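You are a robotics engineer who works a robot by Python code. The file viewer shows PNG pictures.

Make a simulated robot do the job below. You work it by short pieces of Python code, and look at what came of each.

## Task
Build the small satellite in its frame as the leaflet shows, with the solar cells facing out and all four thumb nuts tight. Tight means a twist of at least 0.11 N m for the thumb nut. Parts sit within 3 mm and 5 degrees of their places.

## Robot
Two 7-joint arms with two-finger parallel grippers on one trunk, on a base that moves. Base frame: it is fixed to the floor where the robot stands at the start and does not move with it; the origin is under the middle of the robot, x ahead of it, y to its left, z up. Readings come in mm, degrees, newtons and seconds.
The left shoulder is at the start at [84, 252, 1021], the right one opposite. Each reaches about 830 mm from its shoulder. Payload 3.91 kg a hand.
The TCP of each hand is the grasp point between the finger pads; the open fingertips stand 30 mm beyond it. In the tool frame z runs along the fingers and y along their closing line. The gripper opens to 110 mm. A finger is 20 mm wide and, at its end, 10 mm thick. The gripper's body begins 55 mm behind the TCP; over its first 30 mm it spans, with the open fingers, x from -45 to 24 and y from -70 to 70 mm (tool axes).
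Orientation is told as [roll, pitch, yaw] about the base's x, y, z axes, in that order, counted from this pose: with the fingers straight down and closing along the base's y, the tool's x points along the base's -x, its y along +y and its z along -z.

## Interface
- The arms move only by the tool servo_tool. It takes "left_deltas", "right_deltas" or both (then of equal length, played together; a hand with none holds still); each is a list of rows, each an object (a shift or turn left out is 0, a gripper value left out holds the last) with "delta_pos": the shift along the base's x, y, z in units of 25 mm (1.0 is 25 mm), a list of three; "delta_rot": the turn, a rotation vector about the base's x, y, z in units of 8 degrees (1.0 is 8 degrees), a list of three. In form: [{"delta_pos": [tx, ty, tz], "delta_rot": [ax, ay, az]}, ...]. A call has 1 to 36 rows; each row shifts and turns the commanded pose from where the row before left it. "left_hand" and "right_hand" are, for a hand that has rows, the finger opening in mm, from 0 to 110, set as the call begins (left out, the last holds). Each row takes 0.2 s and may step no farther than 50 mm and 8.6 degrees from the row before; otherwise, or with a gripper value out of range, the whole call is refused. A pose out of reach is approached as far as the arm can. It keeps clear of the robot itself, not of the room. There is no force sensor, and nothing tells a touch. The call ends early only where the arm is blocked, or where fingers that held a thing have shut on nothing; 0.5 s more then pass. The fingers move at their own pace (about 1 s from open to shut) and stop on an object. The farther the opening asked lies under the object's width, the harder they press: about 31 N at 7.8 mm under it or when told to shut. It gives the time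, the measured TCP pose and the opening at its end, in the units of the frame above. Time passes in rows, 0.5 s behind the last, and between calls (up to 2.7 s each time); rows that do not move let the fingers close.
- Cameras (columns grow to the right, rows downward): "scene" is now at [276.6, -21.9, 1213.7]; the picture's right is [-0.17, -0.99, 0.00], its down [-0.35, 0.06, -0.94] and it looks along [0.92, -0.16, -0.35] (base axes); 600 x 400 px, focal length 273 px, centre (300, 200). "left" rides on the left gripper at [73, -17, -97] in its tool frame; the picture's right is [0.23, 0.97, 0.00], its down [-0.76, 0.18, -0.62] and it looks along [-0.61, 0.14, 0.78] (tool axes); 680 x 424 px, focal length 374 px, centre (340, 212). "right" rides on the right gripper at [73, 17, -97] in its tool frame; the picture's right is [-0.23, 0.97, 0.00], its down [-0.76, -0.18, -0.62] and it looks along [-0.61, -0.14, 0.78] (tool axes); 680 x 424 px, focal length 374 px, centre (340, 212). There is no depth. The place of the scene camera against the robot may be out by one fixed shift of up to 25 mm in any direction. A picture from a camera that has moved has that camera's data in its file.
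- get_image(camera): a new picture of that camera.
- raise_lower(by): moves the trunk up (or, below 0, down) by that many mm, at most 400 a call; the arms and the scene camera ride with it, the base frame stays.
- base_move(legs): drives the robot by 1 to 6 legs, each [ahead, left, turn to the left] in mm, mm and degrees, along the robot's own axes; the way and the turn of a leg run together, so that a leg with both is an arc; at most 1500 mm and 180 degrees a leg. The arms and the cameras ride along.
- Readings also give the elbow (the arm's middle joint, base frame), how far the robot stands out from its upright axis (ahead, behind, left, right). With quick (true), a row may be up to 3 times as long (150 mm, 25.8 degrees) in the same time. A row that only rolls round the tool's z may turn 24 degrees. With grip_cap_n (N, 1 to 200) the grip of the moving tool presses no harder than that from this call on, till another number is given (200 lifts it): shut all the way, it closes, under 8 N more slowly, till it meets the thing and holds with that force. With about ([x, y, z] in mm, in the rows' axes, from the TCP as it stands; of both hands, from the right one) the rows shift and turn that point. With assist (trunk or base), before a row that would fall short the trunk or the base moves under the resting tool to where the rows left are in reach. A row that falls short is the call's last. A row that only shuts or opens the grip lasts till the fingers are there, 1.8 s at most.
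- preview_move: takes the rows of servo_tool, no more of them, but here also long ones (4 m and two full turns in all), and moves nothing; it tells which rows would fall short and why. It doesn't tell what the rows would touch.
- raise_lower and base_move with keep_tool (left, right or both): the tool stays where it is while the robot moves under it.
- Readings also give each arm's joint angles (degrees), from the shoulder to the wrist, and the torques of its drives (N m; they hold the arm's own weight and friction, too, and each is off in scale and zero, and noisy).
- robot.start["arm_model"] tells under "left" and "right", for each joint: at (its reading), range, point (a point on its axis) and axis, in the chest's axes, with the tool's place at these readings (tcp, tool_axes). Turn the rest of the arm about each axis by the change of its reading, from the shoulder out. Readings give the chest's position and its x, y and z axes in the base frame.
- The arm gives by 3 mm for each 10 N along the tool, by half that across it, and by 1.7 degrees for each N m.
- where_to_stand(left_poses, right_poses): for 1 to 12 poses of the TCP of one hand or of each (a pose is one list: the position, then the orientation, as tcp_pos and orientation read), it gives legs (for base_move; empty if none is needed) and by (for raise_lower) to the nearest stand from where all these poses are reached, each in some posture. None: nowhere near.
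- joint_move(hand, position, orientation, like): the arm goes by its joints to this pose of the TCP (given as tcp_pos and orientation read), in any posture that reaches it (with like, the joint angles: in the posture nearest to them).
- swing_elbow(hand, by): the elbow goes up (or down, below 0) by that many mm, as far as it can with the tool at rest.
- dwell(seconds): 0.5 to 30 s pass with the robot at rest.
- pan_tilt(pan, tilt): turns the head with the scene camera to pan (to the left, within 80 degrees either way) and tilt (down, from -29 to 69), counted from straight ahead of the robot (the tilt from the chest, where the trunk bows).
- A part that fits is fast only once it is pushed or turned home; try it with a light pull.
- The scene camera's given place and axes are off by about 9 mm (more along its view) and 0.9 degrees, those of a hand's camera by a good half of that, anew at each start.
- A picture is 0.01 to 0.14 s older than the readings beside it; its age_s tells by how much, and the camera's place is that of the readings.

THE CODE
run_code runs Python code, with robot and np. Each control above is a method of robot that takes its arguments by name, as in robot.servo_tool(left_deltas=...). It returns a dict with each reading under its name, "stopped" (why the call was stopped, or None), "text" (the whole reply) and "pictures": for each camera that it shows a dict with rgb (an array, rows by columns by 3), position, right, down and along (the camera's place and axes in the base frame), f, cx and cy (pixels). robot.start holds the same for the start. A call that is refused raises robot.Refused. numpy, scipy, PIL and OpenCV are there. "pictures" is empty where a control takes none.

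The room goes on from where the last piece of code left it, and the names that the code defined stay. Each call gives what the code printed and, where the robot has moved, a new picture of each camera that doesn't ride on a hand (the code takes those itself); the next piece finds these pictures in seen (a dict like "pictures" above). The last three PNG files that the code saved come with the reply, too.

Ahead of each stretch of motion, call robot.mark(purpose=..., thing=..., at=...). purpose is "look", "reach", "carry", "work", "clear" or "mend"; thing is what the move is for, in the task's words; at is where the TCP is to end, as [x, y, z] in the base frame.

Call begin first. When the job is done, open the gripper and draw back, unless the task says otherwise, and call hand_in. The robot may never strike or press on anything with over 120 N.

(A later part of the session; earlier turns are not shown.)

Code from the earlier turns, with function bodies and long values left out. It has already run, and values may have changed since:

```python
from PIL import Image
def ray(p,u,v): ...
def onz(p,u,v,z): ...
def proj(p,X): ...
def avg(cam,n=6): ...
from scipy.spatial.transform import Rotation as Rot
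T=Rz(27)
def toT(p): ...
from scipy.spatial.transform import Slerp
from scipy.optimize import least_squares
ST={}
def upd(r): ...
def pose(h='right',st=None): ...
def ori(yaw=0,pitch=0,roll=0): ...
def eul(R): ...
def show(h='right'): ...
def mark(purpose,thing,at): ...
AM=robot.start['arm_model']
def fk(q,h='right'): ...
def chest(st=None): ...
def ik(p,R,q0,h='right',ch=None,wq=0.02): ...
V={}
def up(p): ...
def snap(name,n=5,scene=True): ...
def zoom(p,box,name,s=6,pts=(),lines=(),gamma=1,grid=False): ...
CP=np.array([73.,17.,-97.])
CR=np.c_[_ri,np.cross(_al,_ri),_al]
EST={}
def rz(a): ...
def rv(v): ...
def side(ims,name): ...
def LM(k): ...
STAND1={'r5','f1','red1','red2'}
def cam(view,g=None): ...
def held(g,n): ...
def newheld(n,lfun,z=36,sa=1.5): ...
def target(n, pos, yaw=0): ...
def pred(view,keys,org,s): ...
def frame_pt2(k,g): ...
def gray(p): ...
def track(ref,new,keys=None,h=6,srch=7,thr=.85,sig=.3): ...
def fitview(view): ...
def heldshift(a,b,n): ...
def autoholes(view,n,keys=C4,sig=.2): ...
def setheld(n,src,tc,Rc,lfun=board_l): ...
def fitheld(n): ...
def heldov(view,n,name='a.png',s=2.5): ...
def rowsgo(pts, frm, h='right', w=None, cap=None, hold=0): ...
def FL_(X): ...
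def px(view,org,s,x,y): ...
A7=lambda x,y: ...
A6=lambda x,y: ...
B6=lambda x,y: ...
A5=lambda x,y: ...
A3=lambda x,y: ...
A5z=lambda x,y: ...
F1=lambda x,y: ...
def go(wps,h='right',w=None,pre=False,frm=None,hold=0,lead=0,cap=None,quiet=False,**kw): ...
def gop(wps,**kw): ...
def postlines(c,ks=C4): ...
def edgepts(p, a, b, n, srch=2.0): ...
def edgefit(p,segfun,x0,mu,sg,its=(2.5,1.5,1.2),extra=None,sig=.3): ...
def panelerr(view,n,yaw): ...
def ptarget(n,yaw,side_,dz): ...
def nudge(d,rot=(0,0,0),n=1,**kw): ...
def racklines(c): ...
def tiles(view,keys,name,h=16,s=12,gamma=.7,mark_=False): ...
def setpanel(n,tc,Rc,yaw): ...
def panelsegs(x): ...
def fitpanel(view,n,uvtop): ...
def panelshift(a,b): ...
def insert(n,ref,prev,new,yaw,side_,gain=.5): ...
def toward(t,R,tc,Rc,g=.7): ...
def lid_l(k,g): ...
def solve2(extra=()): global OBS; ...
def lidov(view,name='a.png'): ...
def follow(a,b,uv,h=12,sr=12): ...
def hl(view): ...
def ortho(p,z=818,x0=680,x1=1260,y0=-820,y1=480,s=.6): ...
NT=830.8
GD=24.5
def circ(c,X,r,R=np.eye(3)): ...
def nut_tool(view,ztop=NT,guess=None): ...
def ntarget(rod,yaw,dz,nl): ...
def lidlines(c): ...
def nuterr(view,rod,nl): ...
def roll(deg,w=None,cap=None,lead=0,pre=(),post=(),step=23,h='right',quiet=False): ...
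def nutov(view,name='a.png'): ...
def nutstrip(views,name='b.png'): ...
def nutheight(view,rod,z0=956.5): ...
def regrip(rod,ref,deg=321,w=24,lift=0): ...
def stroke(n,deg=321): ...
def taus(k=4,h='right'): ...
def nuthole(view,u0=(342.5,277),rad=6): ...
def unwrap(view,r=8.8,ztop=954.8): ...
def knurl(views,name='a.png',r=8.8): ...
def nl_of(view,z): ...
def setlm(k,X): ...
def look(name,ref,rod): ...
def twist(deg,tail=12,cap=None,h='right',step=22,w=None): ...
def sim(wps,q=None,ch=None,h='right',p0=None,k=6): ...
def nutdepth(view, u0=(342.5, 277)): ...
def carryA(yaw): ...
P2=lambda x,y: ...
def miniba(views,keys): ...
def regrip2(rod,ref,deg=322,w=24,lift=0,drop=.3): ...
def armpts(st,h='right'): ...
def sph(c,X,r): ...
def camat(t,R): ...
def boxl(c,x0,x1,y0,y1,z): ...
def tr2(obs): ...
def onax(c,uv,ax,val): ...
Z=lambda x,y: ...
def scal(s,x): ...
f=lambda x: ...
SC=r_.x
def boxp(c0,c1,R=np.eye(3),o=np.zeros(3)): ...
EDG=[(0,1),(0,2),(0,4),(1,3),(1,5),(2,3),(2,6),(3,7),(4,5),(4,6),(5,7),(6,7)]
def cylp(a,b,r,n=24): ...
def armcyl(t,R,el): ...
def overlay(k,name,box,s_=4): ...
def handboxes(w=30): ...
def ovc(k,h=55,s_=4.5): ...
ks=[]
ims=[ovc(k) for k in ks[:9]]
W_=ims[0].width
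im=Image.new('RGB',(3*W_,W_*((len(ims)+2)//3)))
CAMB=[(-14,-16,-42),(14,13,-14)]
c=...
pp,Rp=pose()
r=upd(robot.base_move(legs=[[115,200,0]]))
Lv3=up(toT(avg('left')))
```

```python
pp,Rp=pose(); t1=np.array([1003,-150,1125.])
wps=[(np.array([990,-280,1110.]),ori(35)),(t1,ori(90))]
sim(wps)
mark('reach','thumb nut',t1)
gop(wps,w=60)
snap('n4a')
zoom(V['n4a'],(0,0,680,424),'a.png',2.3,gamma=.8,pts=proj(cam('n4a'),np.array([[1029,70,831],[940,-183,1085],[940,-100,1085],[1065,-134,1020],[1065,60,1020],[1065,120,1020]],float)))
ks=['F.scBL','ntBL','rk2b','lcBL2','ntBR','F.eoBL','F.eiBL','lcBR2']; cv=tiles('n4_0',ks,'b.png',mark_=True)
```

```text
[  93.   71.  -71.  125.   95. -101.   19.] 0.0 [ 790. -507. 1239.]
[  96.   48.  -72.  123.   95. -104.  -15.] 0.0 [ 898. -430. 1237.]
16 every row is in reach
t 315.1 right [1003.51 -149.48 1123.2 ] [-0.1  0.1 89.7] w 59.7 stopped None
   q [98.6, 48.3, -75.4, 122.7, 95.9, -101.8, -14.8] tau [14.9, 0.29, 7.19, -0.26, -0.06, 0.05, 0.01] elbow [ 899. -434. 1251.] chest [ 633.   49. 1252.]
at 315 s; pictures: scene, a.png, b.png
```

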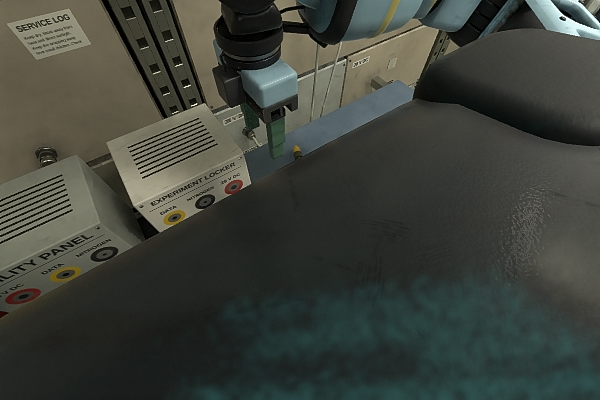

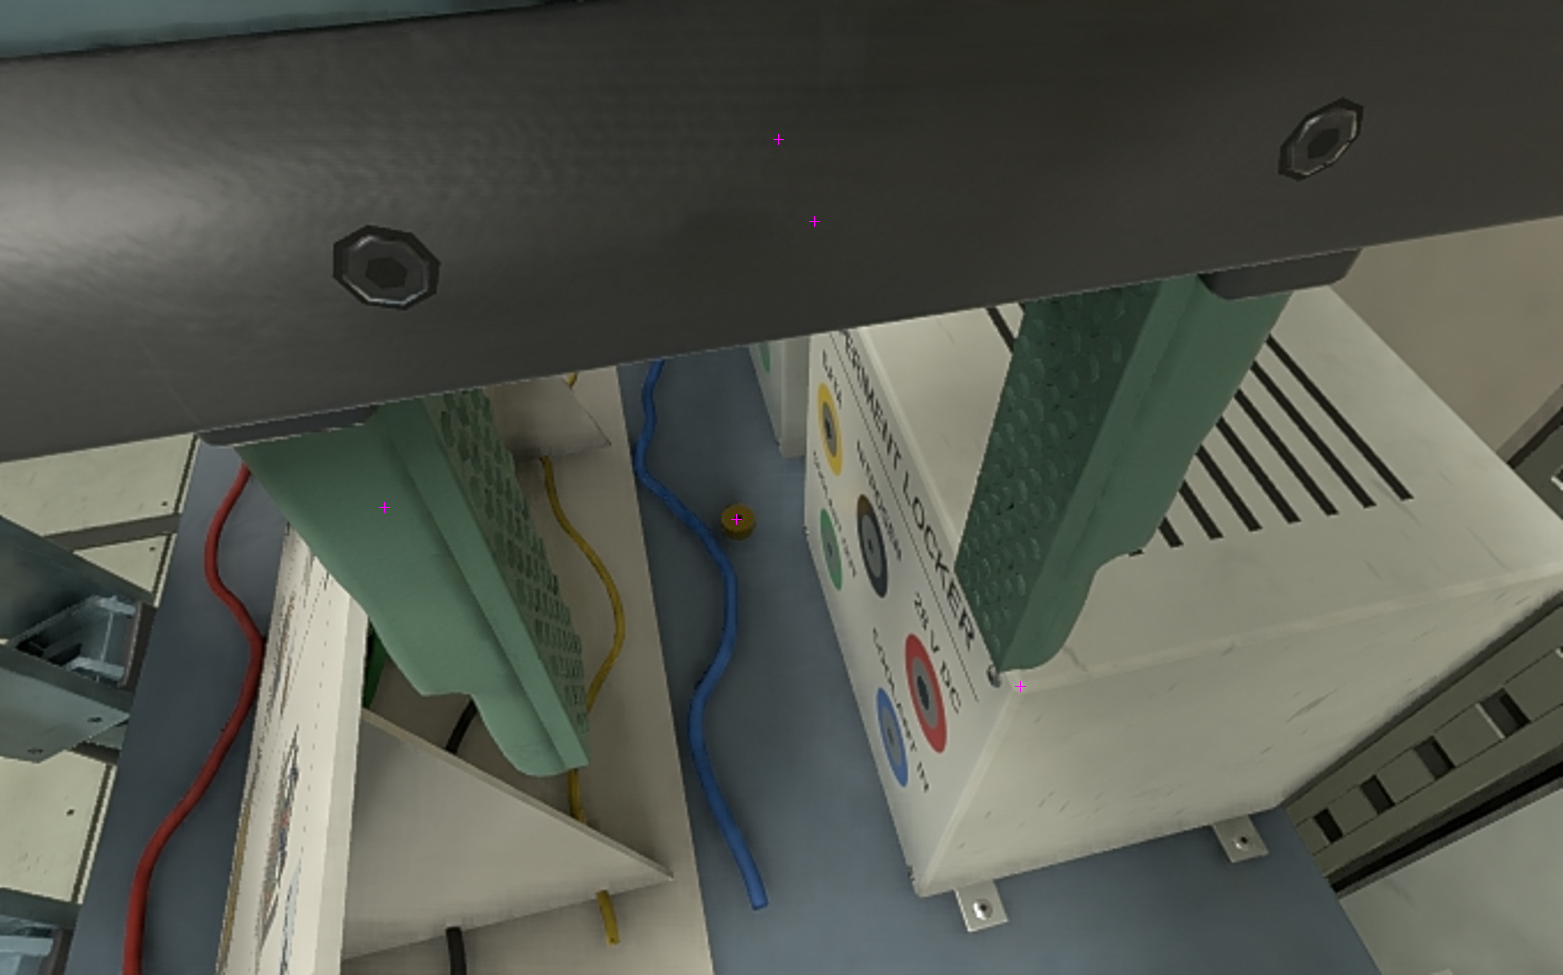

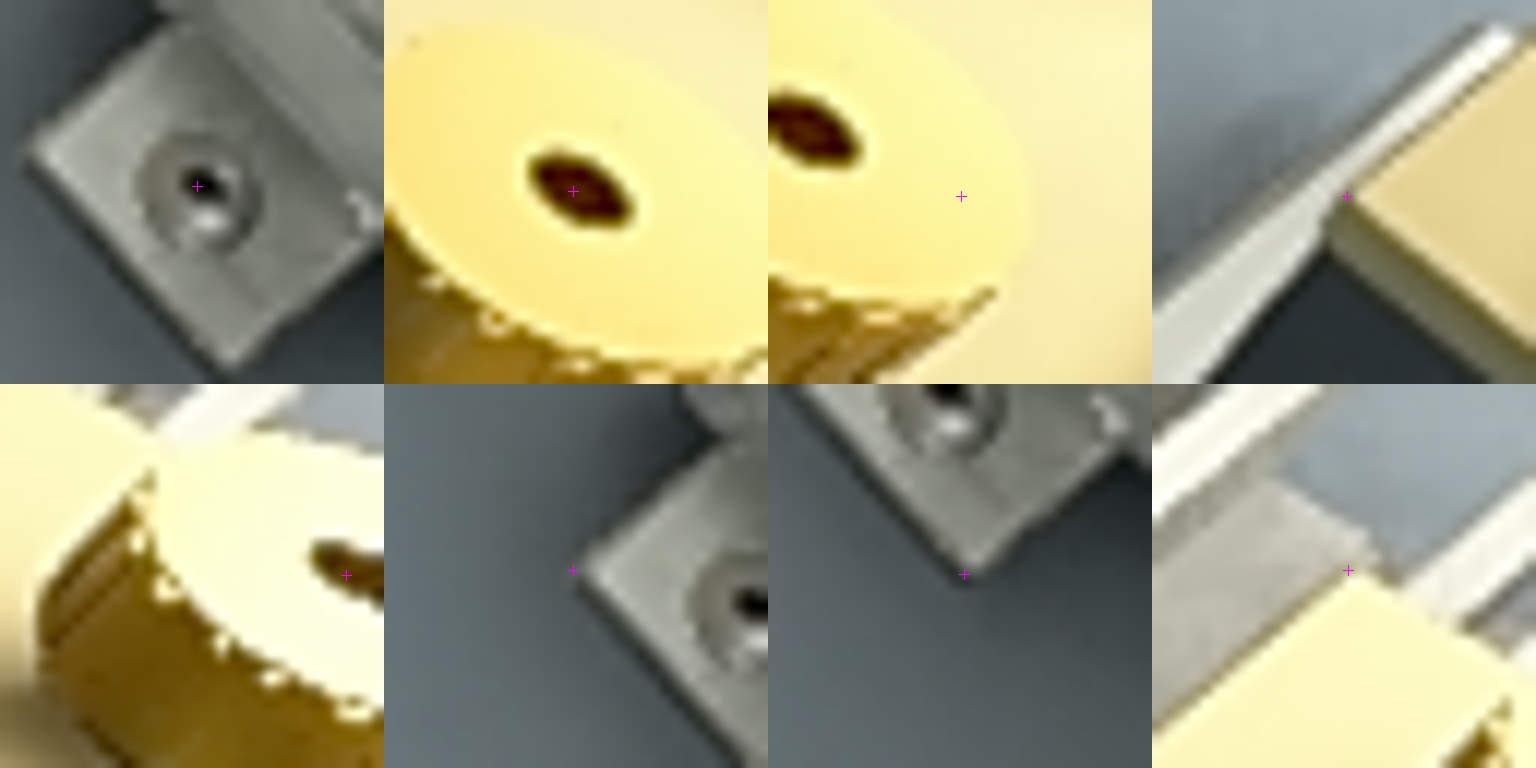

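```python
c=cam('n4a'); Q=lambda x,y:(x/2.3,y/2.3)
zoom(V['n4a'],(265,140,385,270),'a.png',8,gamma=.6)
zoom(V['n4a'],(90,220,200,424),'b.png',5,gamma=.8)
print('locker near bottom',onz(c,*Q(918,895),817.6),'far bottom',onz(c,*Q(808,545),817.6),'utility',onz(c,*Q(783,457),817.6))
Xb=onz(c,*Q(918,895),817.6); print('top near',onax(c,Q(1008,692),1,Xb[1]))
print('gusset tips',onz(c,*Q(674,878),822),onz(c,*Q(611,443),822),'plate',onz(c,*Q(712,960),822),onz(c,*Q(617,370),822))
s3_=scal(V['s_n3_0'],SC); s4_=scal(V['s_n4a'],SC)
print('locker top corner',tr2([(c,Q(1008,692)),(s3_,(222/2,325/2))]),tr2([(c,Q(1008,692)),(s4_,(243,153))]))
print('locker top far',onz(s4_,134,208,1020),'utility top',onz(s4_,107,221,1020))
# leaflet top edge: plane through hand camera, cut by the scene ray to its corner
for nm,(a_,b_) in {'front':(Q(333,585),Q(309,970)),'back':(Q(366,625),Q(341,970))}.items():
    o,d1=ray(c,*a_);_,d2=ray(c,*b_); nn=np.cross(d1,d2); nn/=np.linalg.norm(nn)
    o2,d=ray(s3_,298/2,350/2); print(nm,o2+d*((o-o2)@nn)/(d@nn),'edge dir',np.cross(nn,[0,0,1]))
```

```text
locker near bottom [1065.95 -132.23  817.6 ] far bottom [1065.45   53.14  817.6 ] utility [1066.82  118.89  817.6 ]
top near [1063.95 -132.23 1014.04]
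gusset tips [ 966.69 -102.91  822.  ] [967.73 149.99 822.  ] plate [ 976.76 -137.08  822.  ] [978.45 212.43 822.  ]
locker top corner (array([1060.64, -134.83, 1023.75]), array([1.17, 1.17])) (array([1063.86, -132.78, 1019.37]), array([2.19, 2.19]))
locker top far [1062.57   66.09 1020.  ] utility top [1063.02  107.2  1020.  ]
front [ 934.07 -185.37 1083.91] edge dir [-0.03  0.92  0.  ]
back [ 936.74 -185.07 1081.32] edge dir [-0.    0.93  0.  ]
at 315 s; pictures: a.png, b.png
```

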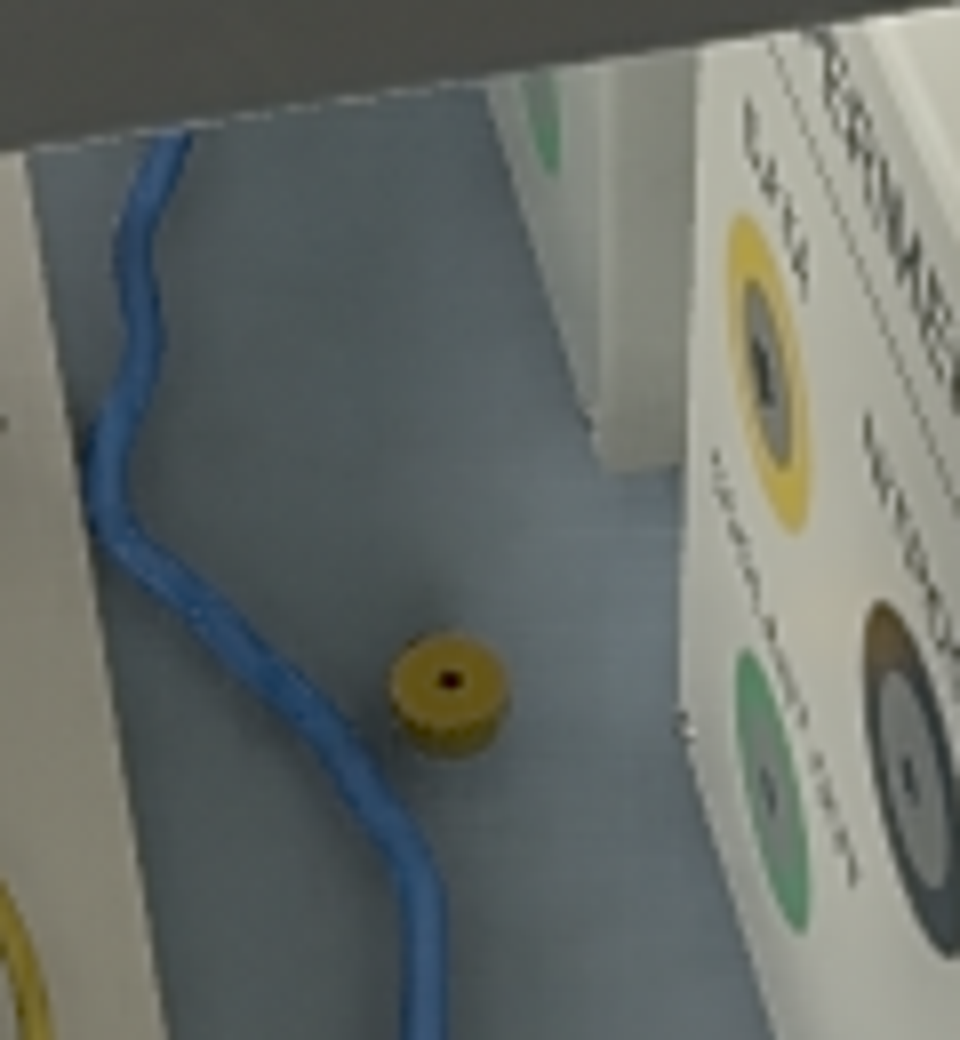

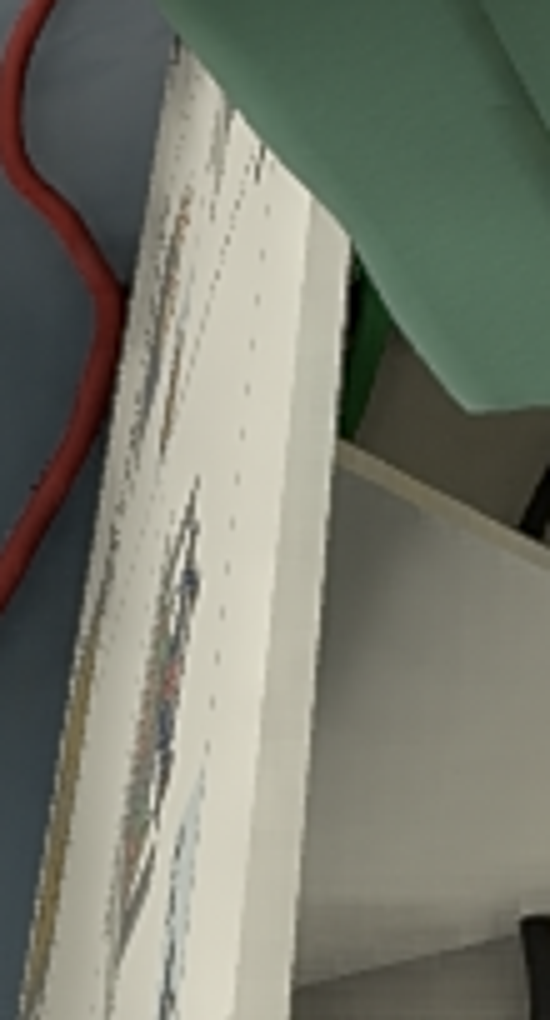

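```python
XD=onz(c,265+451/8,140+680/8,NT); print(XD, tr2([(c,(265+451/8,140+680/8)),(cam('n1a'),(316.3,192.3))]))
print('cable',[onz(c,265+x/8,140+y/8,822).round(0) for x,y in [(105,500),(200,620),(300,705),(380,800),(425,900),(425,1030)]])
def sdbox(P_,c0,c1):
    c0,c1=np.array(c0,float),np.array(c1,float); q=np.abs(P_-(c0+c1)/2)-(c1-c0)/2; return np.linalg.norm(np.maximum(q,0),axis=-1)+np.minimum(q.max(-1),0)
LU=np.array([.5,0,.866]); LN=np.array([.866,0,-.5]); LT=np.array([937,0,1084.])
def obst(P_):
    q=P_-LT; l=sdbox(np.stack([q@LN,P_[...,1],q@LU],-1),(-3,-186,-305),(3,240,1))
    gn=np.array([.9,0,.436]); hy=(P_-[968,0,822])@gn; 
    g=np.minimum(*[np.hypot(np.maximum(np.abs(P_[...,1]-y)-3,0),np.maximum(hy,0)) for y in (-101,151)]); g=np.where(q@LN<0,np.maximum(g,l),g)
    return {'leaf':l,'gus':g,'lock':sdbox(P_,(1064,-134,800),(1220,62,1020)),'util':sdbox(P_,(1064,113,800),(1220,315,1020))}
def dens(b,k=7):
    s=np.linspace(0,1,k); g=np.array([[x,y,z] for x in s for y in s for z in s if min(x,y,z)==0 or max(x,y,z)==1]); return b[0]+g@np.array([b[4]-b[0],b[2]-b[0],b[1]-b[0]])
HP={}
def handpts(w):
    if w not in HP:
        d={k:dens(b) for k,b in handboxes(w).items()}
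        d['cab']=np.array([np.array(a)+(np.array(b)-a)*s for a,b in [((36,8,-156),(80,18,-146)),((80,18,-146),(88,20,-130))] for s in np.linspace(0,1,8)]); HP[w]=d
    return HP[w]
def clear(t,R,el,w=30,full=False):
    parts={k:t+p_@R.T for k,p_ in handpts(w).items()}
    for k,(a_,b_,r) in armcyl(t,R,el).items():
        A,B_=cylp(a_,b_,r+(4 if k=='fore' else 0)); parts[k]=np.concatenate([A+(B_-A)*s for s in np.linspace(0,1,12 if k=='fore' else 6)])
    o=[]
    for k,p_ in parts.items():
        for n_,d in obst(p_).items(): o.append((round(float(d.min()),1),k,n_))
    o.sort(); return o[:5] if full else o[0][0]
def elbow4(q):
    cp,cR=chest(); return cp+cR@fk(q)[2][4]
def qfor(t,R,ez,q0=None):
    cp,cR=chest(); rg=np.array(AM['right']['range']); q0=np.array(ST['right_joint angles'],float) if q0 is None else q0
    def f(q):
        a,b_,P_=fk(q); return np.r_[cp+cR@a-t,3*Rot.from_matrix(cR@b_@R.T).as_rotvec(degrees=True),.2*((cp+cR@P_[3])[2]-ez)]
    s=least_squares(f,np.clip(q0,rg[:,0]+3.1,rg[:,1]-3.1),bounds=(rg[:,0]+3,rg[:,1]-3)); return s.x,np.linalg.norm(s.fun[:6]),cp+cR@fk(s.x)[2][3]
def graspD(yaw,lean,off=0):
    R=ori(yaw,-lean); return XD-[0,0,3]-R@[off,0,GD+3],R
for ez in (1150,1220,1280):
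  q,e,el=qfor(*graspD(15,8),ez); print(ez,q.round(0),e.round(1),el.round(0)); e4=elbow4(q)
  for yaw in (0,10,20,30):
    for lean in (6,9,12,15):
        t,R=graspD(yaw,lean); print('  ',yaw,lean,clear(t,R,e4,full=True)[:4])
```

```text
[1030.68   70.81  830.8 ] (array([1030.11,   70.2 ,  831.6 ]), array([0.48, 0.48]))
cable [array([982., 128., 822.]), array([994.,  99., 822.]), array([1007.,   78.,  822.]), array([1016.,   57.,  822.]), array([1019.,   37.,  822.]), array([1015.,   15.,  822.])]
1150 [  85.    9. -108.   93.   64.  -69.   78.] 0.0 [ 972. -225. 1150.]
   0 6 [(-2.2, 'bb', 'lock'), (5.7, 'fore', 'leaf'), (11.1, 'j6', 'lock'), (12.6, 'flange', 'lock')]
   0 9 [(1.8, 'fore', 'leaf'), (2.7, 'bb', 'lock'), (16.6, 'j6', 'leaf'), (19.5, 'flange', 'lock')]
   0 12 [(-2.8, 'fore', 'leaf'), (7.7, 'bb', 'lock'), (8.3, 'j6', 'leaf'), (16.1, 'brk', 'leaf')]
   0 15 [(-1.7, 'fore', 'leaf'), (0.3, 'j6', 'leaf'), (10.4, 'brk', 'leaf'), (12.8, 'bb', 'lock')]
   10 6 [(-3.8, 'bb', 'lock'), (5.9, 'fore', 'leaf'), (8.8, 'body', 'lock'), (10.8, 'j6', 'lock')]
   10 9 [(-0.1, 'bb', 'lock'), (1.8, 'fore', 'leaf'), (13.1, 'body', 'lock'), (17.0, 'j6', 'leaf')]
   10 12 [(-2.9, 'fore', 'leaf'), (4.8, 'bb', 'lock'), (8.9, 'j6', 'leaf'), (16.4, 'brk', 'leaf')]
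   10 15 [(-1.9, 'fore', 'leaf'), (1.1, 'j6', 'leaf'), (9.8, 'bb', 'lock'), (10.7, 'brk', 'leaf')]
   20 6 [(0.2, 'body', 'lock'), (0.7, 'bb', 'lock'), (5.9, 'fore', 'leaf'), (9.8, 'j6', 'lock')]
   20 9 [(0.7, 'bb', 'lock'), (2.1, 'fore', 'leaf'), (4.4, 'body', 'lock'), (13.4, 'f2', 'lock')]
   20 12 [(-1.5, 'fore', 'leaf'), (2.8, 'bb', 'lock'), (8.6, 'body', 'lock'), (10.6, 'j6', 'leaf')]
   20 15 [(-2.7, 'fore', 'leaf'), (3.3, 'j6', 'leaf'), (7.5, 'bb', 'lock'), (11.9, 'brk', 'leaf')]
   30 6 [(-7.4, 'body', 'lock'), (5.3, 'bb', 'lock'), (6.2, 'fore', 'leaf'), (8.4, 'j6', 'lock')]
   30 9 [(-3.5, 'body', 'lock'), (3.0, 'fore', 'leaf'), (5.3, 'bb', 'lock'), (9.4, 'f2', 'lock')]
   30 12 [(0.0, 'fore', 'leaf'), (0.3, 'body', 'lock'), (5.3, 'bb', 'lock'), (9.4, 'f2', 'lock')]
   30 15 [(-2.5, 'fore', 'leaf'), (4.2, 'body', 'lock'), (6.6, 'bb', 'lock'), (6.8, 'j6', 'leaf')]
1220 [  99.    2. -125.   93.   76.  -54.   84.] 0.0 [ 986. -190. 1220.]
   0 6 [(-2.2, 'bb', 'lock'), (10.3, 'j6', 'lock'), (11.4, 'fore', 'leaf'), (12.6, 'flange', 'lock')]
   0 9 [(2.7, 'bb', 'lock'), (4.9, 'fore', 'leaf'), (16.6, 'j6', 'leaf'), (19.5, 'flange', 'lock')]
   0 12 [(0.4, 'fore', 'leaf'), (7.7, 'bb', 'lock'), (8.4, 'j6', 'leaf'), (15.6, 'brk', 'leaf')]
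   0 15 [(-3.0, 'fore', 'leaf'), (0.7, 'j6', 'leaf'), (7.9, 'brk', 'leaf'), (12.8, 'bb', 'lock')]
   10 6 [(-3.8, 'bb', 'lock'), (8.8, 'body', 'lock'), (9.9, 'j6', 'lock'), (11.8, 'flange', 'lock')]
   10 9 [(-0.1, 'bb', 'lock'), (5.8, 'fore', 'leaf'), (13.1, 'body', 'lock'), (17.1, 'j6', 'leaf')]
   10 12 [(0.2, 'fore', 'leaf'), (4.8, 'bb', 'lock'), (9.1, 'j6', 'leaf'), (16.1, 'brk', 'leaf')]
   10 15 [(-3.0, 'fore', 'leaf'), (1.6, 'j6', 'leaf'), (8.6, 'brk', 'leaf'), (9.8, 'bb', 'lock')]
   20 6 [(0.2, 'body', 'lock'), (0.7, 'bb', 'lock'), (9.0, 'j6', 'lock'), (10.9, 'flange', 'lock')]
   20 9 [(0.7, 'bb', 'lock'), (4.4, 'body', 'lock'), (7.2, 'fore', 'leaf'), (13.4, 'f2', 'lock')]
   20 12 [(1.7, 'fore', 'leaf'), (2.8, 'bb', 'lock'), (8.6, 'body', 'lock'), (10.9, 'j6', 'leaf')]
   20 15 [(-2.0, 'fore', 'leaf'), (3.9, 'j6', 'leaf'), (7.5, 'bb', 'lock'), (10.7, 'brk', 'leaf')]
   30 6 [(-7.4, 'body', 'lock'), (5.3, 'bb', 'lock'), (7.7, 'j6', 'lock'), (9.5, 'f2', 'lock')]
   30 9 [(-3.5, 'body', 'lock'), (5.3, 'bb', 'lock'), (8.8, 'fore', 'leaf'), (9.4, 'f2', 'lock')]
   30 12 [(0.3, 'body', 'lock'), (4.2, 'fore', 'leaf'), (5.3, 'bb', 'lock'), (9.4, 'f2', 'lock')]
   30 15 [(-0.2, 'fore', 'leaf'), (4.2, 'body', 'lock'), (6.6, 'bb', 'lock'), (7.5, 'j6', 'leaf')]
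1280 [ 110.   -9. -140.   93.   88.  -37.   87.] 0.0 [ 978. -134. 1280.]
   0 6 [(-2.2, 'bb', 'lock'), (10.0, 'j6', 'lock'), (12.6, 'flange', 'lock'), (12.9, 'fore', 'leaf')]
   0 9 [(2.7, 'bb', 'lock'), (8.1, 'fore', 'leaf'), (16.7, 'j6', 'leaf'), (19.3, 'j6', 'lock')]
   0 12 [(1.7, 'fore', 'leaf'), (7.7, 'bb', 'lock'), (8.5, 'j6', 'leaf'), (12.7, 'brk', 'leaf')]
   0 15 [(-2.4, 'fore', 'leaf'), (1.4, 'j6', 'leaf'), (4.5, 'brk', 'leaf'), (12.8, 'bb', 'lock')]
   10 6 [(-3.8, 'bb', 'lock'), (8.8, 'body', 'lock'), (9.7, 'j6', 'lock'), (11.8, 'flange', 'lock')]
   10 9 [(-0.1, 'bb', 'lock'), (8.4, 'fore', 'leaf'), (13.1, 'body', 'lock'), (17.2, 'j6', 'leaf')]
   10 12 [(1.8, 'fore', 'leaf'), (4.8, 'bb', 'lock'), (9.3, 'j6', 'leaf'), (13.0, 'brk', 'leaf')]
   10 15 [(-1.9, 'fore', 'leaf'), (2.5, 'j6', 'leaf'), (5.3, 'brk', 'leaf'), (9.8, 'bb', 'lock')]
   20 6 [(0.2, 'body', 'lock'), (0.7, 'bb', 'lock'), (8.8, 'j6', 'lock'), (10.9, 'flange', 'lock')]
   20 9 [(0.7, 'bb', 'lock'), (4.4, 'body', 'lock'), (9.5, 'fore', 'leaf'), (13.4, 'f2', 'lock')]
   20 12 [(2.8, 'bb', 'lock'), (3.9, 'fore', 'leaf'), (8.6, 'body', 'lock'), (11.2, 'j6', 'leaf')]
   20 15 [(0.5, 'fore', 'leaf'), (5.2, 'j6', 'leaf'), (7.5, 'bb', 'lock'), (7.5, 'brk', 'leaf')]
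   30 6 [(-7.4, 'body', 'lock'), (5.3, 'bb', 'lock'), (7.5, 'j6', 'lock'), (9.5, 'f2', 'lock')]
   30 9 [(-3.5, 'body', 'lock'), (5.3, 'bb', 'lock'), (9.4, 'f2', 'lock'), (11.1, 'fore', 'leaf')]
   30 12 [(0.3, 'body', 'lock'), (5.3, 'bb', 'lock'), (6.4, 'fore', 'leaf'), (9.4, 'f2', 'lock')]
   30 15 [(3.6, 'fore', 'leaf'), (4.2, 'body', 'lock'), (6.6, 'bb', 'lock'), (9.2, 'j6', 'leaf')]
at 315 s; pictures: none, as the robot has not moved
```

```python
def armcyl(t,R,el):
    W=t-190*R[:,2]; fa=(el-W)/np.linalg.norm(el-W); ax=np.cross(fa,R[:,2]); ax/=np.linalg.norm(ax)
    return {'flange':(t-107*R[:,2],t-150*R[:,2],35),'j6':(W-40*ax,W+40*ax,32),'brk':(W+25*fa,W+75*fa,38),'fo0':(W+74*fa,W+88*fa,51),'fore':(W+86*fa,W+215*fa,54)}
def stand(dx,dy,hd):
    cp,cR=chest(); b=np.r_[(T.T@np.r_[ST['robot x, y, heading'][:2],0])[:2],0]; A=rz(hd); return b+[dx,dy,0]+A@(cp-b),A@cR
def qfor(t,R,ez,q0=None,ch=None):
    cp,cR=ch or chest(); rg=np.array(AM['right']['range']); q0=np.array(ST['right_joint angles'],float) if q0 is None else q0
    def f(q):
        a,b_,P_=fk(q); return np.r_[cp+cR@a-t,3*Rot.from_matrix(cR@b_@R.T).as_rotvec(degrees=True),.2*((cp+cR@P_[3])[2]-ez)]
    s=least_squares(f,np.clip(q0,rg[:,0]+3.1,rg[:,1]-3.1),bounds=(rg[:,0]+3,rg[:,1]-3),max_nfev=25); P_=cp+fk(s.x)[2]@cR.T; return s.x,np.linalg.norm(s.fun[:6]),P_[3],P_[4]
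import time; t0=time.time()
for st_ in [(0,0,0),(-40,0,25)]:
  ch=stand(*st_); res=[]; q=None
  for yaw in (-15,0,15,30,45,60,70):
    for lean in (6,8,10,12,15,19,24,30,38,46):
        if not 4<lean*np.cos(np.radians(yaw))<20: continue
        q,e,el,e4=qfor(*graspD(yaw,lean),1270,q,ch)
        for off in (0,-3.5):
            t,R=graspD(yaw,lean,off); res.append((clear(t,R,e4,28,True)[:3],yaw,lean,off,round(e,1),el.round(0).tolist()))
  res.sort(key=lambda r:-r[0][0][0]); print(st_,time.time()-t0)
  for r_ in res[:7]: print('  ',r_)
```

```text
(0, 0, 0) 0.6712274551391602
   ([(8.4, 'fore', 'leaf'), (9.0, 'bb', 'lock'), (9.8, 'fo0', 'leaf')], -15, 10, -3.5, np.float64(0.0), [978.0, -127.0, 1270.0])
   ([(7.8, 'bb', 'lock'), (8.6, 'fore', 'leaf'), (9.5, 'fo0', 'leaf')], 0, 10, -3.5, np.float64(0.0), [980.0, -137.0, 1270.0])
   ([(6.4, 'fo0', 'leaf'), (6.7, 'fore', 'leaf'), (8.9, 'bb', 'lock')], -15, 12, 0, np.float64(0.0), [977.0, -124.0, 1270.0])
   ([(6.0, 'fo0', 'leaf'), (6.7, 'fore', 'leaf'), (7.7, 'bb', 'lock')], 0, 12, 0, np.float64(0.0), [979.0, -136.0, 1270.0])
   ([(5.8, 'fo0', 'leaf'), (6.6, 'fore', 'leaf'), (7.0, 'bb', 'lock')], 15, 12, -3.5, np.float64(0.0), [982.0, -147.0, 1270.0])
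   ([(5.7, 'bb', 'lock'), (10.6, 'body', 'util'), (12.2, 'fore', 'leaf')], -15, 8, -3.5, np.float64(0.0), [978.0, -129.0, 1270.0])
   ([(5.5, 'bb', 'lock'), (9.7, 'fore', 'leaf'), (10.1, 'body', 'util')], -15, 10, 0, np.float64(0.0), [978.0, -127.0, 1270.0])
(-40, 0, 25) 1.283874750137329
   ([(9.5, 'j6', 'leaf'), (12.3, 'bb', 'lock'), (15.2, 'cam', 'gus')], -15, 12, -3.5, np.float64(0.0), [1046.0, -115.0, 1270.0])
   ([(9.0, 'bb', 'lock'), (13.4, 'body', 'util'), (14.4, 'j6', 'leaf')], -15, 10, -3.5, np.float64(0.0), [1047.0, -121.0, 1270.0])
   ([(8.9, 'bb', 'lock'), (11.9, 'j6', 'leaf'), (13.0, 'body', 'util')], -15, 12, 0, np.float64(0.0), [1046.0, -115.0, 1270.0])
   ([(8.7, 'j6', 'leaf'), (11.1, 'bb', 'lock'), (17.9, 'brk', 'leaf')], 0, 12, -3.5, np.float64(0.0), [1048.0, -126.0, 1270.0])
   ([(7.8, 'bb', 'lock'), (13.7, 'j6', 'leaf'), (23.4, 'brk', 'leaf')], 0, 10, -3.5, np.float64(0.0), [1049.0, -130.0, 1270.0])
   ([(7.7, 'bb', 'lock'), (11.3, 'j6', 'leaf'), (20.4, 'brk', 'leaf')], 0, 12, 0, np.float64(0.0), [1048.0, -126.0, 1270.0])
   ([(7.2, 'body', 'lock'), (9.0, 'bb', 'lock'), (10.1, 'j6', 'leaf')], 30, 15, -3.5, np.float64(0.0), [1050.0, -149.0, 1270.0])
at 315 s; pictures: none, as the robot has not moved
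```

```python
def oriD(yaw,lx): return Rot.from_euler('y',-lx,degrees=True).as_matrix()@ori(yaw)
tD,RD=graspD(-12,10,-3.5); print(tD)
t0=time.time(); q=None; TAB={}
for z in (1060,1020,990,960,930,905,885,870,856):
    q,e,el,e4=qfor(np.array([1003,65,z]),ori(30),1270,q); row=[]
    for yaw in (-90,-60,-35,-12,10,35,60,80):
        best=None
        for lx in (-10,-5,0,5,10,14):
            R=oriD(yaw,lx)
            for xw in range(986,1030,4):
                t=np.array([xw+190*R[0,2],68,z]); cl=clear(t,R,e4+[.3*(xw-1003),0,0],28)
                if best is None or cl>best[0]: best=(cl,yaw,lx,round(t[0]))
        row.append(best)
    TAB[z]=row; print(z,row)
print(time.time()-t0)
```

```text
[1022.63   72.52  854.27]
1060 [(34.6, -90, -5, 1001), (34.2, -60, -5, 1005), (41.1, -35, -5, 1009), (49.4, -12, -5, 1005), (47.7, 10, -5, 1001), (38.6, 35, -5, 1001), (33.5, 60, -5, 1001), (33.3, 80, -5, 1001)]
1020 [(19.7, -90, -5, 1009), (18.3, -60, 0, 1018), (27.8, -35, 0, 1022), (31.1, -12, -5, 1009), (31.5, 10, -5, 1001), (23.5, 35, -5, 1009), (15.9, 60, 0, 1018), (17.4, 80, 0, 1018)]
990 [(20.0, -90, -5, 1009), (18.4, -60, 0, 1018), (17.6, -35, 0, 1026), (10.7, -12, -10, 973), (16.3, 10, -10, 977), (6.0, 35, -10, 981), (12.1, 60, -5, 1009), (18.9, 80, -5, 1009)]
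960 [(12.5, -90, -10, 985), (12.8, -60, -5, 997), (6.8, -35, 10, 1031), (0.5, -12, -10, 953), (5.6, 10, -10, 961), (-1.8, 35, -10, 957), (2.1, 60, 10, 1027), (10.6, 80, -5, 993)]
930 [(17.9, -90, -10, 973), (16.7, -60, -5, 985), (10.2, -35, 0, 1006), (2.9, -12, 5, 1023), (-1.0, 10, -5, 1009), (-1.2, 35, 0, 1014), (3.3, 60, 0, 998), (15.7, 80, -5, 981)]
905 [(18.8, -90, -10, 973), (19.1, -60, -10, 973), (16.1, -35, 0, 998), (9.1, -12, 0, 1010), (5.8, 10, 0, 1010), (6.2, 35, 0, 1006), (10.4, 60, 0, 994), (18.7, 80, -10, 973)]
885 [(20.2, -90, -10, 969), (20.2, -60, -10, 969), (21.8, -35, -5, 985), (14.1, -12, 0, 1002), (10.5, 10, -5, 997), (10.8, 35, 0, 1002), (14.2, 60, -10, 973), (20.2, 80, -10, 969)]
870 [(20.4, -90, -10, 969), (20.4, -60, -10, 969), (22.1, -35, -10, 973), (17.0, -12, -5, 993), (14.5, 10, -5, 993), (14.8, 35, 0, 998), (18.2, 60, -10, 969), (20.4, 80, -10, 969)]
856 [(16.7, -90, -10, 973), (16.7, -60, -10, 973), (19.2, -35, -10, 977), (17.7, -12, -10, 977), (17.4, 10, -5, 989), (16.2, 35, -10, 977), (14.4, 60, -10, 969), (16.7, 80, -10, 973)]
7.139737606048584
at 315 s; pictures: none, as the robot has not moved
```

```python
def pathclear(wps,p0=None,q=None,w=28,k=6,pr=True):
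    q=np.array(ST['right_joint angles'],float) if q is None else q; a,Ra=p0 or pose()
    for p_,R_ in wps:
        p_=np.array(p_,float); sl=Slerp([0,1],Rot.from_matrix([Ra,R_])); o=[]
        for s in np.linspace(0,1,k+1)[1:]:
            t,R=a+(p_-a)*s,sl(s).as_matrix(); q,e,el=ik(t,R,q); o+=clear(t,R,elbow4(q),w,True)[:3]
        a,Ra=p_,R_; m={}
        for d,x,y in sorted(o): m.setdefault((x,y),d)
        if pr: print(p_.round(0),eul(R_).round(0),q.round(0),el.round(0),list(m.items())[:3])
    return q
wIn=[([1008,20,1085],oriD(90,-3)),([1011,62,1020],oriD(90,-5)),([1005,66,985],oriD(90,-5)),([991,68,960],oriD(90,-5)),([982,70,925],oriD(90,-5)),([982,70,895],oriD(85,-5)),([985,71,877],oriD(55,-4)),([994,72,872],oriD(20,-2)),([1000,72,870],oriD(-8,0)),(tD+[-4,0,12],ori(-12,-7)),(tD,RD)]
pathclear(wIn);
```

```text
[1008.   20. 1085.] [ 3.  0. 90.] [ 97.  19. -81. 107.  92. -98.  -2.] [ 977. -283. 1231.] [(('f1', 'leaf'), 35.1), (('f2', 'lock'), 44.1), (('body', 'leaf'), 60.2)]
[1011.   62. 1020.] [ 5.  0. 90.] [ 91.  12. -86.  99.  86. -94.  -3.] [ 981. -243. 1196.] [(('body', 'leaf'), 21.2), (('f2', 'lock'), 24.3), (('f1', 'leaf'), 40.4)]
[1005.   66.  985.] [ 5.  0. 90.] [ 88.  12. -89.  99.  83. -91.  -3.] [ 978. -240. 1177.] [(('body', 'lock'), 15.0), (('body', 'leaf'), 18.6), (('f2', 'lock'), 24.4)]
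[991.  68. 960.] [ 5.  0. 90.] [ 86.  11. -91. 100.  80. -89.  -1.] [ 974. -239. 1163.] [(('body', 'lock'), 6.9), (('body', 'leaf'), 11.8), (('body', 'util'), 23.1)]
[982.  70. 925.] [ 5.  0. 90.] [ 83.  11. -94.  99.  77. -86.  -1.] [ 969. -236. 1144.] [(('fore', 'leaf'), 13.2), (('body', 'lock'), 13.5), (('body', 'leaf'), 13.6)]
[982.  70. 895.] [ 5.  0. 85.] [ 80.  11. -95.  97.  74. -84.   3.] [ 963. -234. 1128.] [(('fore', 'leaf'), -0.3), (('fo0', 'leaf'), 6.4), (('j6', 'leaf'), 15.9)]
[985.  71. 877.] [ 3.  2. 55.] [ 76.  10. -94.  95.  69. -85.  32.] [ 955. -232. 1109.] [(('fore', 'leaf'), -3.0), (('fo0', 'leaf'), 3.9), (('body', 'lock'), 12.6)]
[994.  72. 872.] [ 1.  2. 20.] [ 73.  10. -90.  94.  64. -87.  65.] [ 947. -231. 1092.] [(('fore', 'leaf'), -2.9), (('fo0', 'leaf'), 4.6), (('cam', 'leaf'), 10.2)]
[1000.   72.  870.] [ 0.  0. -8.] [ 70.  10. -87.  94.  59. -89.  91.] [ 940. -230. 1078.] [(('fore', 'leaf'), -2.9), (('fo0', 'leaf'), 4.8), (('cab', 'leaf'), 12.0)]
[1019.   73.  866.] [  0.  -7. -12.] [ 70.   9. -89.  93.  53. -89.  97.] [ 941. -225. 1080.] [(('fore', 'leaf'), -2.9), (('fo0', 'leaf'), 4.5), (('bb', 'lock'), 9.4)]
[1023.   73.  854.] [  0. -10. -12.] [ 70.   9. -91.  93.  49. -88.  98.] [ 939. -223. 1076.] [(('fore', 'leaf'), -3.0), (('fo0', 'leaf'), 3.7), (('bb', 'lock'), 9.1)]
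at 315 s; pictures: none, as the robot has not moved
```

```python
print([onz(cam('n4a'),0,v_,z).round(0) for v_ in (230,300,420) for z in (820,880)])
def pathclear(wps,p0=None,q=None,w=28,k=6,pr=True,ch=None):
    q=np.array(ST['right_joint angles'],float) if q is None else q; a,Ra=p0 or pose(); ch=ch or chest()
    for p_,R_ in wps:
        p_=np.array(p_,float); sl=Slerp([0,1],Rot.from_matrix([Ra,R_])); o=[]
        for s in np.linspace(0,1,k+1)[1:]:
            t,R=a+(p_-a)*s,sl(s).as_matrix(); q,e,el=ik(t,R,q,'right',ch); o+=clear(t,R,ch[0]+ch[1]@fk(q)[2][4],w,True)[:3]
        a,Ra=p_,R_; m={}
        for d,x,y in sorted(o): m.setdefault(x+'-'+y,d)
        if pr: print(p_.round(0),eul(R_).round(0),q.round(0),el.round(0),list(m.items())[:4])
    return q
st_=(-25,40,22); ch=stand(*st_); b=np.array([635.4,49,0]); pp,Rp=pose(); p1=b+[st_[0],st_[1],0]+rz(22)@(pp-b); print(p1)
wIn=[([1011,62,1020],oriD(92,-5)),([1002,66,985],oriD(90,-6)),([988,68,966],oriD(90,-7)),([978,70,925],oriD(90,-7)),([980,70,895],oriD(85,-6)),([983,71,875],oriD(55,-5)),([993,72,868],oriD(20,-3)),([1000,72,867],oriD(-8,0)),(tD+[-5,0,11],ori(-12,-7)),(tD,RD)]
pathclear(wIn,p0=(p1,rz(22)@Rp),ch=ch);
```

```text
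[array([628., 167., 820.]), array([683., 109., 880.]), array([659.,  59., 820.]), array([710.,  18., 880.]), array([698., -73., 820.]), array([742., -94., 880.])]
[1026.06   42.87 1123.2 ]
[1011.   62. 1020.] [ 5. -0. 92.] [ 88.  46. -82. 121.  87. -93.   5.] [1033. -246. 1196.] [('f2-lock', 19.8), ('body-leaf', 20.4), ('f1-leaf', 46.8), ('f2-util', 62.9)]
[1002.   66.  985.] [ 6.  0. 90.] [ 84.  45. -84. 120.  83. -90.   7.] [1031. -243. 1178.] [('body-lock', 14.0), ('body-leaf', 17.2), ('f2-lock', 24.5), ('body-util', 26.9)]
[988.  68. 966.] [ 7.  0. 90.] [ 82.  44. -86. 121.  81. -88.   9.] [1029. -240. 1167.] [('body-leaf', 8.9), ('body-lock', 9.0), ('body-util', 23.8)]
[978.  70. 925.] [ 7.  0. 90.] [ 78.  43. -89. 120.  75. -85.   9.] [1024. -236. 1147.] [('body-leaf', 10.9), ('body-lock', 14.7), ('j6-leaf', 17.4), ('flange-leaf', 24.0)]
[980.  70. 895.] [ 6.  1. 85.] [ 75.  42. -90. 117.  71. -82.  13.] [1020. -234. 1132.] [('j6-leaf', 15.1), ('fore-leaf', 16.6), ('body-lock', 18.8), ('body-leaf', 23.0)]
[983.  71. 875.] [ 4.  3. 55.] [ 71.  41. -88. 115.  67. -83.  42.] [1012. -233. 1114.] [('body-lock', 12.9), ('fore-leaf', 13.4), ('j6-leaf', 16.0)]
[993.  72. 868.] [ 1.  3. 20.] [ 67.  41. -85. 114.  63. -85.  75.] [1005. -234. 1100.] [('cam-leaf', 11.7), ('fore-lock', 11.9), ('fore-leaf', 13.6), ('body-lock', 13.7)]
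[1000.   72.  867.] [ 0.  0. -8.] [ 64.  41. -81. 114.  58. -87. 102.] [ 998. -235. 1088.] [('fore-lock', 11.4), ('fore-leaf', 13.0), ('cab-leaf', 14.5), ('cam-leaf', 14.7)]
[1018.   73.  865.] [  0.  -7. -12.] [ 64.  40. -82. 114.  51. -89. 108.] [1000. -229. 1087.] [('fore-leaf', 10.2), ('bb-lock', 10.3), ('fore-lock', 10.3), ('j6-leaf', 14.7)]
[1023.   73.  854.] [  0. -10. -12.] [ 63.  39. -84. 113.  47. -88. 109.] [ 998. -226. 1083.] [('fore-lock', 6.0), ('bb-lock', 9.1), ('fore-leaf', 10.1)]
at 315 s; pictures: none, as the robot has not moved
```

```python
mark('reach','thumb nut',[1030,45,1123])
r=upd(robot.base_move(legs=[[-12,42,22]])); show(); print(r['stopped'],r['robot x, y, heading'],T.T@np.r_[r['robot x, y, heading'][:2],0])
assert not r['stopped']
r=upd(robot.swing_elbow(hand='right',by=110)); show()
snap('n4b')
c=cam('n4b')
zoom(V['n4b'],(0,0,680,424),'a.png',2.3,gamma=.7,pts=proj(c,np.array([XD,[1064,62,1020],[1064,113,1020],[1064,62,818],[1064,113,818]],float)),lines=[proj(c,np.array([[939.6,y,1082.5] for y in (0,100,240)]))]);
```

```text
t 317.1 right [1029.8    37.58 1122.9 ] [ -0.1   0.1 111.5] w 59.7 stopped None
   q [98.6, 48.3, -75.3, 122.7, 96.0, -101.8, -14.7] tau [14.83, 0.28, 7.1, -0.39, -0.01, -0.04, 0.01] elbow [1037. -263. 1247.] chest [ 612.   86. 1251.]
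None [510.2, 356.9, 48.8] [616.62  86.37   0.  ]
t 318.7 right [1030.16   37.39 1122.4 ] [  0.    0.1 111.5] w 59.7 stopped None
   q [127.4, 47.5, -109.2, 122.7, 105.6, -81.6, -18.6] tau [14.82, -1.7, 7.25, -1.39, -0.01, -0.11, 0.03] elbow [1016. -267. 1350.] chest [ 612.   85. 1252.]
at 319 s; pictures: scene, a.png
```

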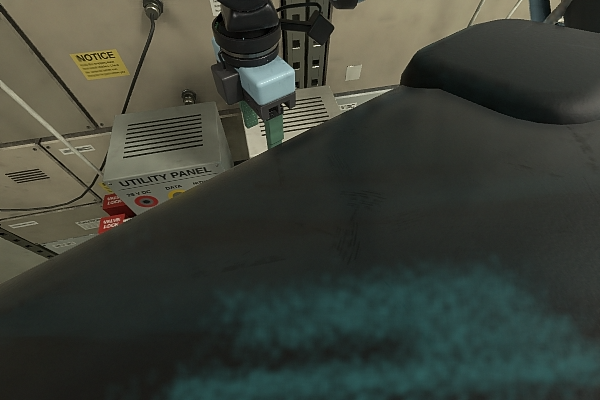

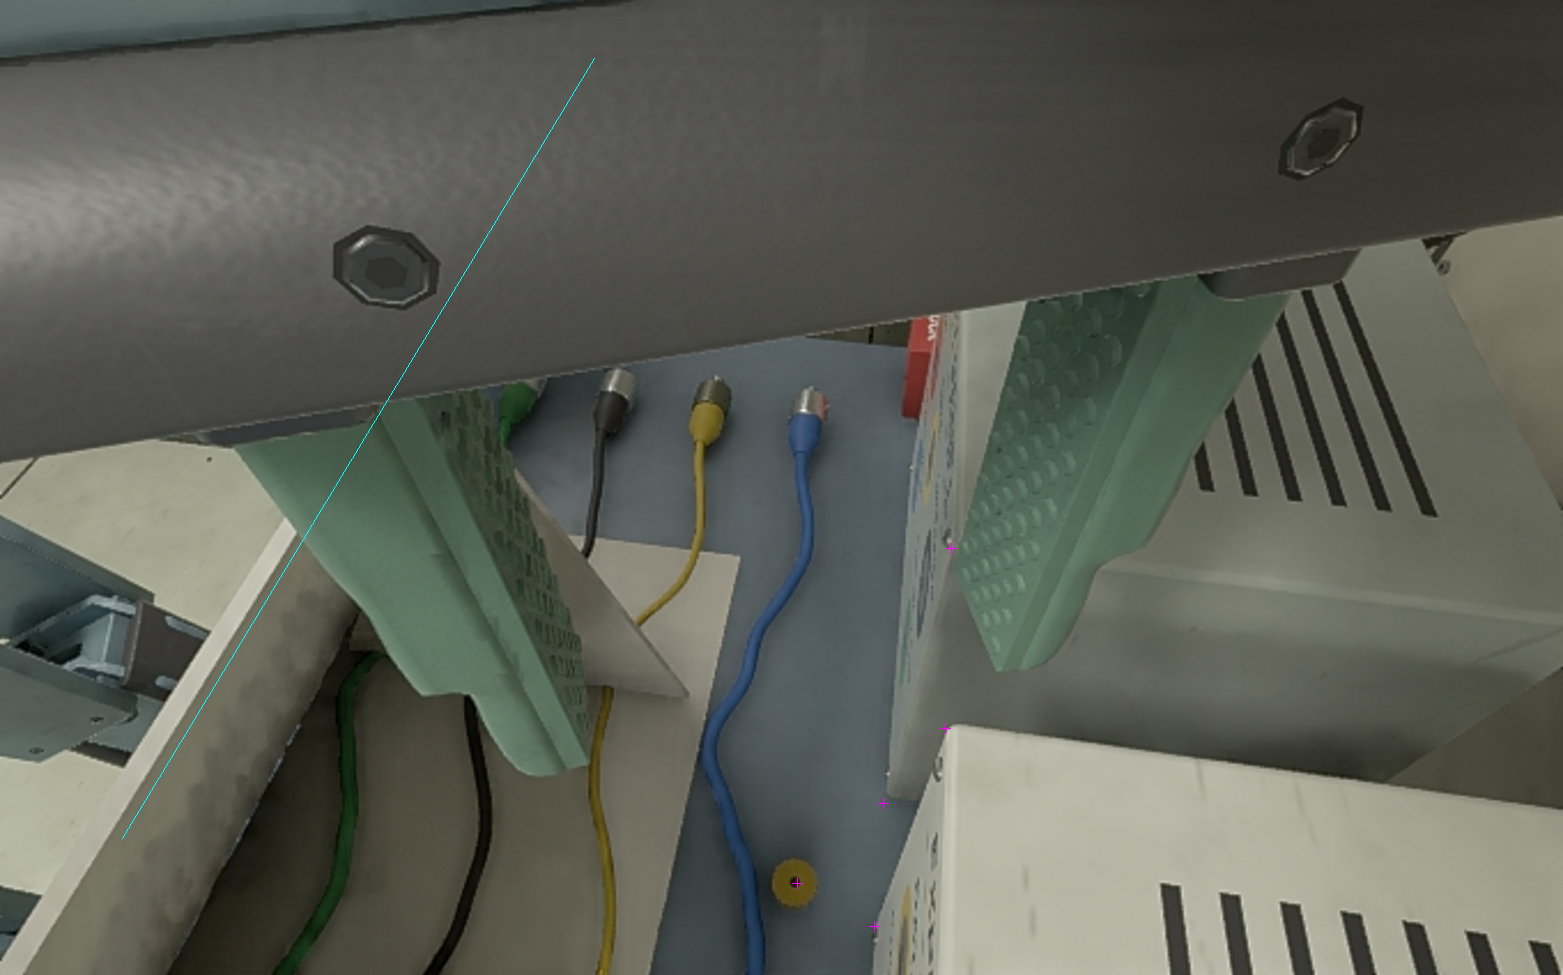

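```python
print('leaf back',onz(c,*Q(305,535),1082),onz(c,*Q(27,973),1082),'front',onz(c,*Q(287,518),1084.5),'locker',onz(c,*Q(950,724),1019),onz(c,*Q(938,970),1019),'util',onz(c,*Q(888,797),817.6),'nut',onz(c,*Q(795,882),NT))
LT=np.array([936,0,1083.5])
def obst(P_):
    q=P_-LT; l=sdbox(np.stack([q@LN,P_[...,1],q@LU],-1),(-3,-186,-305),(3,240,1))
    gn=np.array([.9,0,.436]); hy=(P_-[968,0,822])@gn; 
    g=np.minimum(*[np.hypot(np.maximum(np.abs(P_[...,1]-y)-3,0),np.maximum(hy,0)) for y in (-101,151)]); g=np.where(q@LN<0,np.maximum(g,l),g)
    return {'leaf':l,'gus':g,'lock':sdbox(P_,(1064.5,-134,800),(1220,64,1020)),'util':sdbox(P_,(1064.5,112,800),(1220,315,1020))}
el_=np.array([1030,-130,1300.])
for z in (1020,1000,985,975,965,955,940,925):
    o=max((clear(np.array([x,68,z]),oriD(yw,lx),el_,30),yw,lx,x) for yw in (90,96) for lx in (-12,-9,-6,-3) for x in range(965,1020,2)); 
    o2=max((clear(np.array([x,68,z]),oriD(90,-9),el_,30),x) for x in range(965,1020,1)); print(z,o,o2)
```

```text
leaf back [ 938.99   54.2  1082.  ] [ 937.36  -17.42 1082.  ] front [ 935.84   55.77 1084.5 ] locker [1065.05   63.68 1019.  ] [1064.09   12.33 1019.  ] util [1065.83  116.41  817.6 ] nut [1029.47   71.18  830.8 ]
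1020 (25.6, 90, -12, 1007) (24.2, 1010)
1000 (23.8, 90, -9, 1007) (24.0, 1006)
985 (17.0, 90, -3, 1015) (13.6, 993)
975 (12.3, 90, -12, 985) (11.6, 990)
965 (12.6, 90, -12, 983) (12.3, 988)
955 (14.0, 90, -12, 979) (14.2, 984)
940 (17.3, 90, -9, 979) (17.3, 979)
925 (20.1, 90, -12, 969) (19.9, 974)
at 319 s; pictures: none, as the robot has not moved
```

```python
XD=np.array([1030,71,NT]); tD,RD=graspD(-12,10.5,-3)
A_=lambda *x:np.array(x,float)
w1=[(A_(1008,66,1015),oriD(90,-9)),(A_(991,68,982),oriD(90,-9)),(A_(987.5,68,965),oriD(90,-9)),(A_(974,70,925),oriD(90,-9))]
w2=[(A_(973,70,895),oriD(82,-9)),(A_(981,71,874),oriD(55,-6)),(A_(995,72,867),oriD(20,-3)),(A_(1003,72,867),oriD(-8,1)),(tD+[-4,0,11],ori(-12,-8))]
pathclear(w1+w2+[(tD,RD)],w=30); print(go(w1,pre=True,step=14,blend=6))
```

```text
[1008.   66. 1015.] [ 9.  0. 90.] [ 115.   41. -115.  119.  101.  -70.    4.] [1043. -226. 1302.] [('f2-lock', 21.4), ('body-leaf', 23.7), ('body-lock', 40.7), ('f2-util', 46.3)]
[991.  68. 982.] [ 9.  0. 90.] [ 111.   39. -118.  120.   97.  -66.    8.] [1048. -216. 1286.] [('body-leaf', 12.6), ('body-lock', 13.1), ('body-util', 23.9), ('f2-lock', 27.7)]
[988.  68. 965.] [ 9.  0. 90.] [ 110.   39. -119.  120.   94.  -65.    9.] [1050. -212. 1277.] [('body-leaf', 11.5), ('body-lock', 11.9), ('body-util', 23.3)]
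[974.  70. 925.] [ 9.  0. 90.] [ 105.   36. -121.  119.   88.  -61.   12.] [1053. -199. 1255.] [('body-leaf', 13.6), ('body-lock', 13.8), ('j6-leaf', 20.2), ('body-util', 24.0)]
[973.  70. 895.] [ 9.  1. 82.] [ 101.   35. -123.  117.   85.  -59.   20.] [1054. -192. 1237.] [('j6-leaf', 17.1), ('body-lock', 20.3), ('body-leaf', 22.4), ('body-util', 31.6)]
[981.  71. 874.] [ 5.  3. 55.] [  98.   34. -123.  115.   79.  -59.   49.] [1054. -188. 1221.] [('body-lock', 13.9), ('j6-leaf', 17.1), ('cam-leaf', 19.3), ('body-leaf', 33.3)]
[995.  72. 867.] [ 1.  3. 20.] [  96.   35. -120.  114.   75.  -61.   85.] [1053. -192. 1210.] [('cam-leaf', 13.7), ('body-lock', 14.1), ('bb-lock', 16.6), ('cab-leaf', 17.1)]
[1003.   72.  867.] [ 0. -1. -8.] [  94.   36. -118.  114.   69.  -64.  115.] [1051. -196. 1201.] [('bb-lock', 15.8), ('j6-leaf', 16.0), ('cab-leaf', 17.2), ('cam-leaf', 17.4)]
[1018.   73.  865.] [ -0.  -8. -12.] [  94.   34. -119.  114.   62.  -68.  124.] [1052. -187. 1200.] [('j6-leaf', 9.7), ('bb-lock', 11.1), ('body-util', 19.1), ('cab-leaf', 23.3)]
[1022.   73.  854.] [ -0. -10. -12.] [  93.   33. -120.  113.   59.  -68.  126.] [1052. -181. 1194.] [('bb-lock', 10.0), ('j6-leaf', 10.2), ('body-util', 17.6)]
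17 every row is in reach
True
at 319 s; pictures: scene
```

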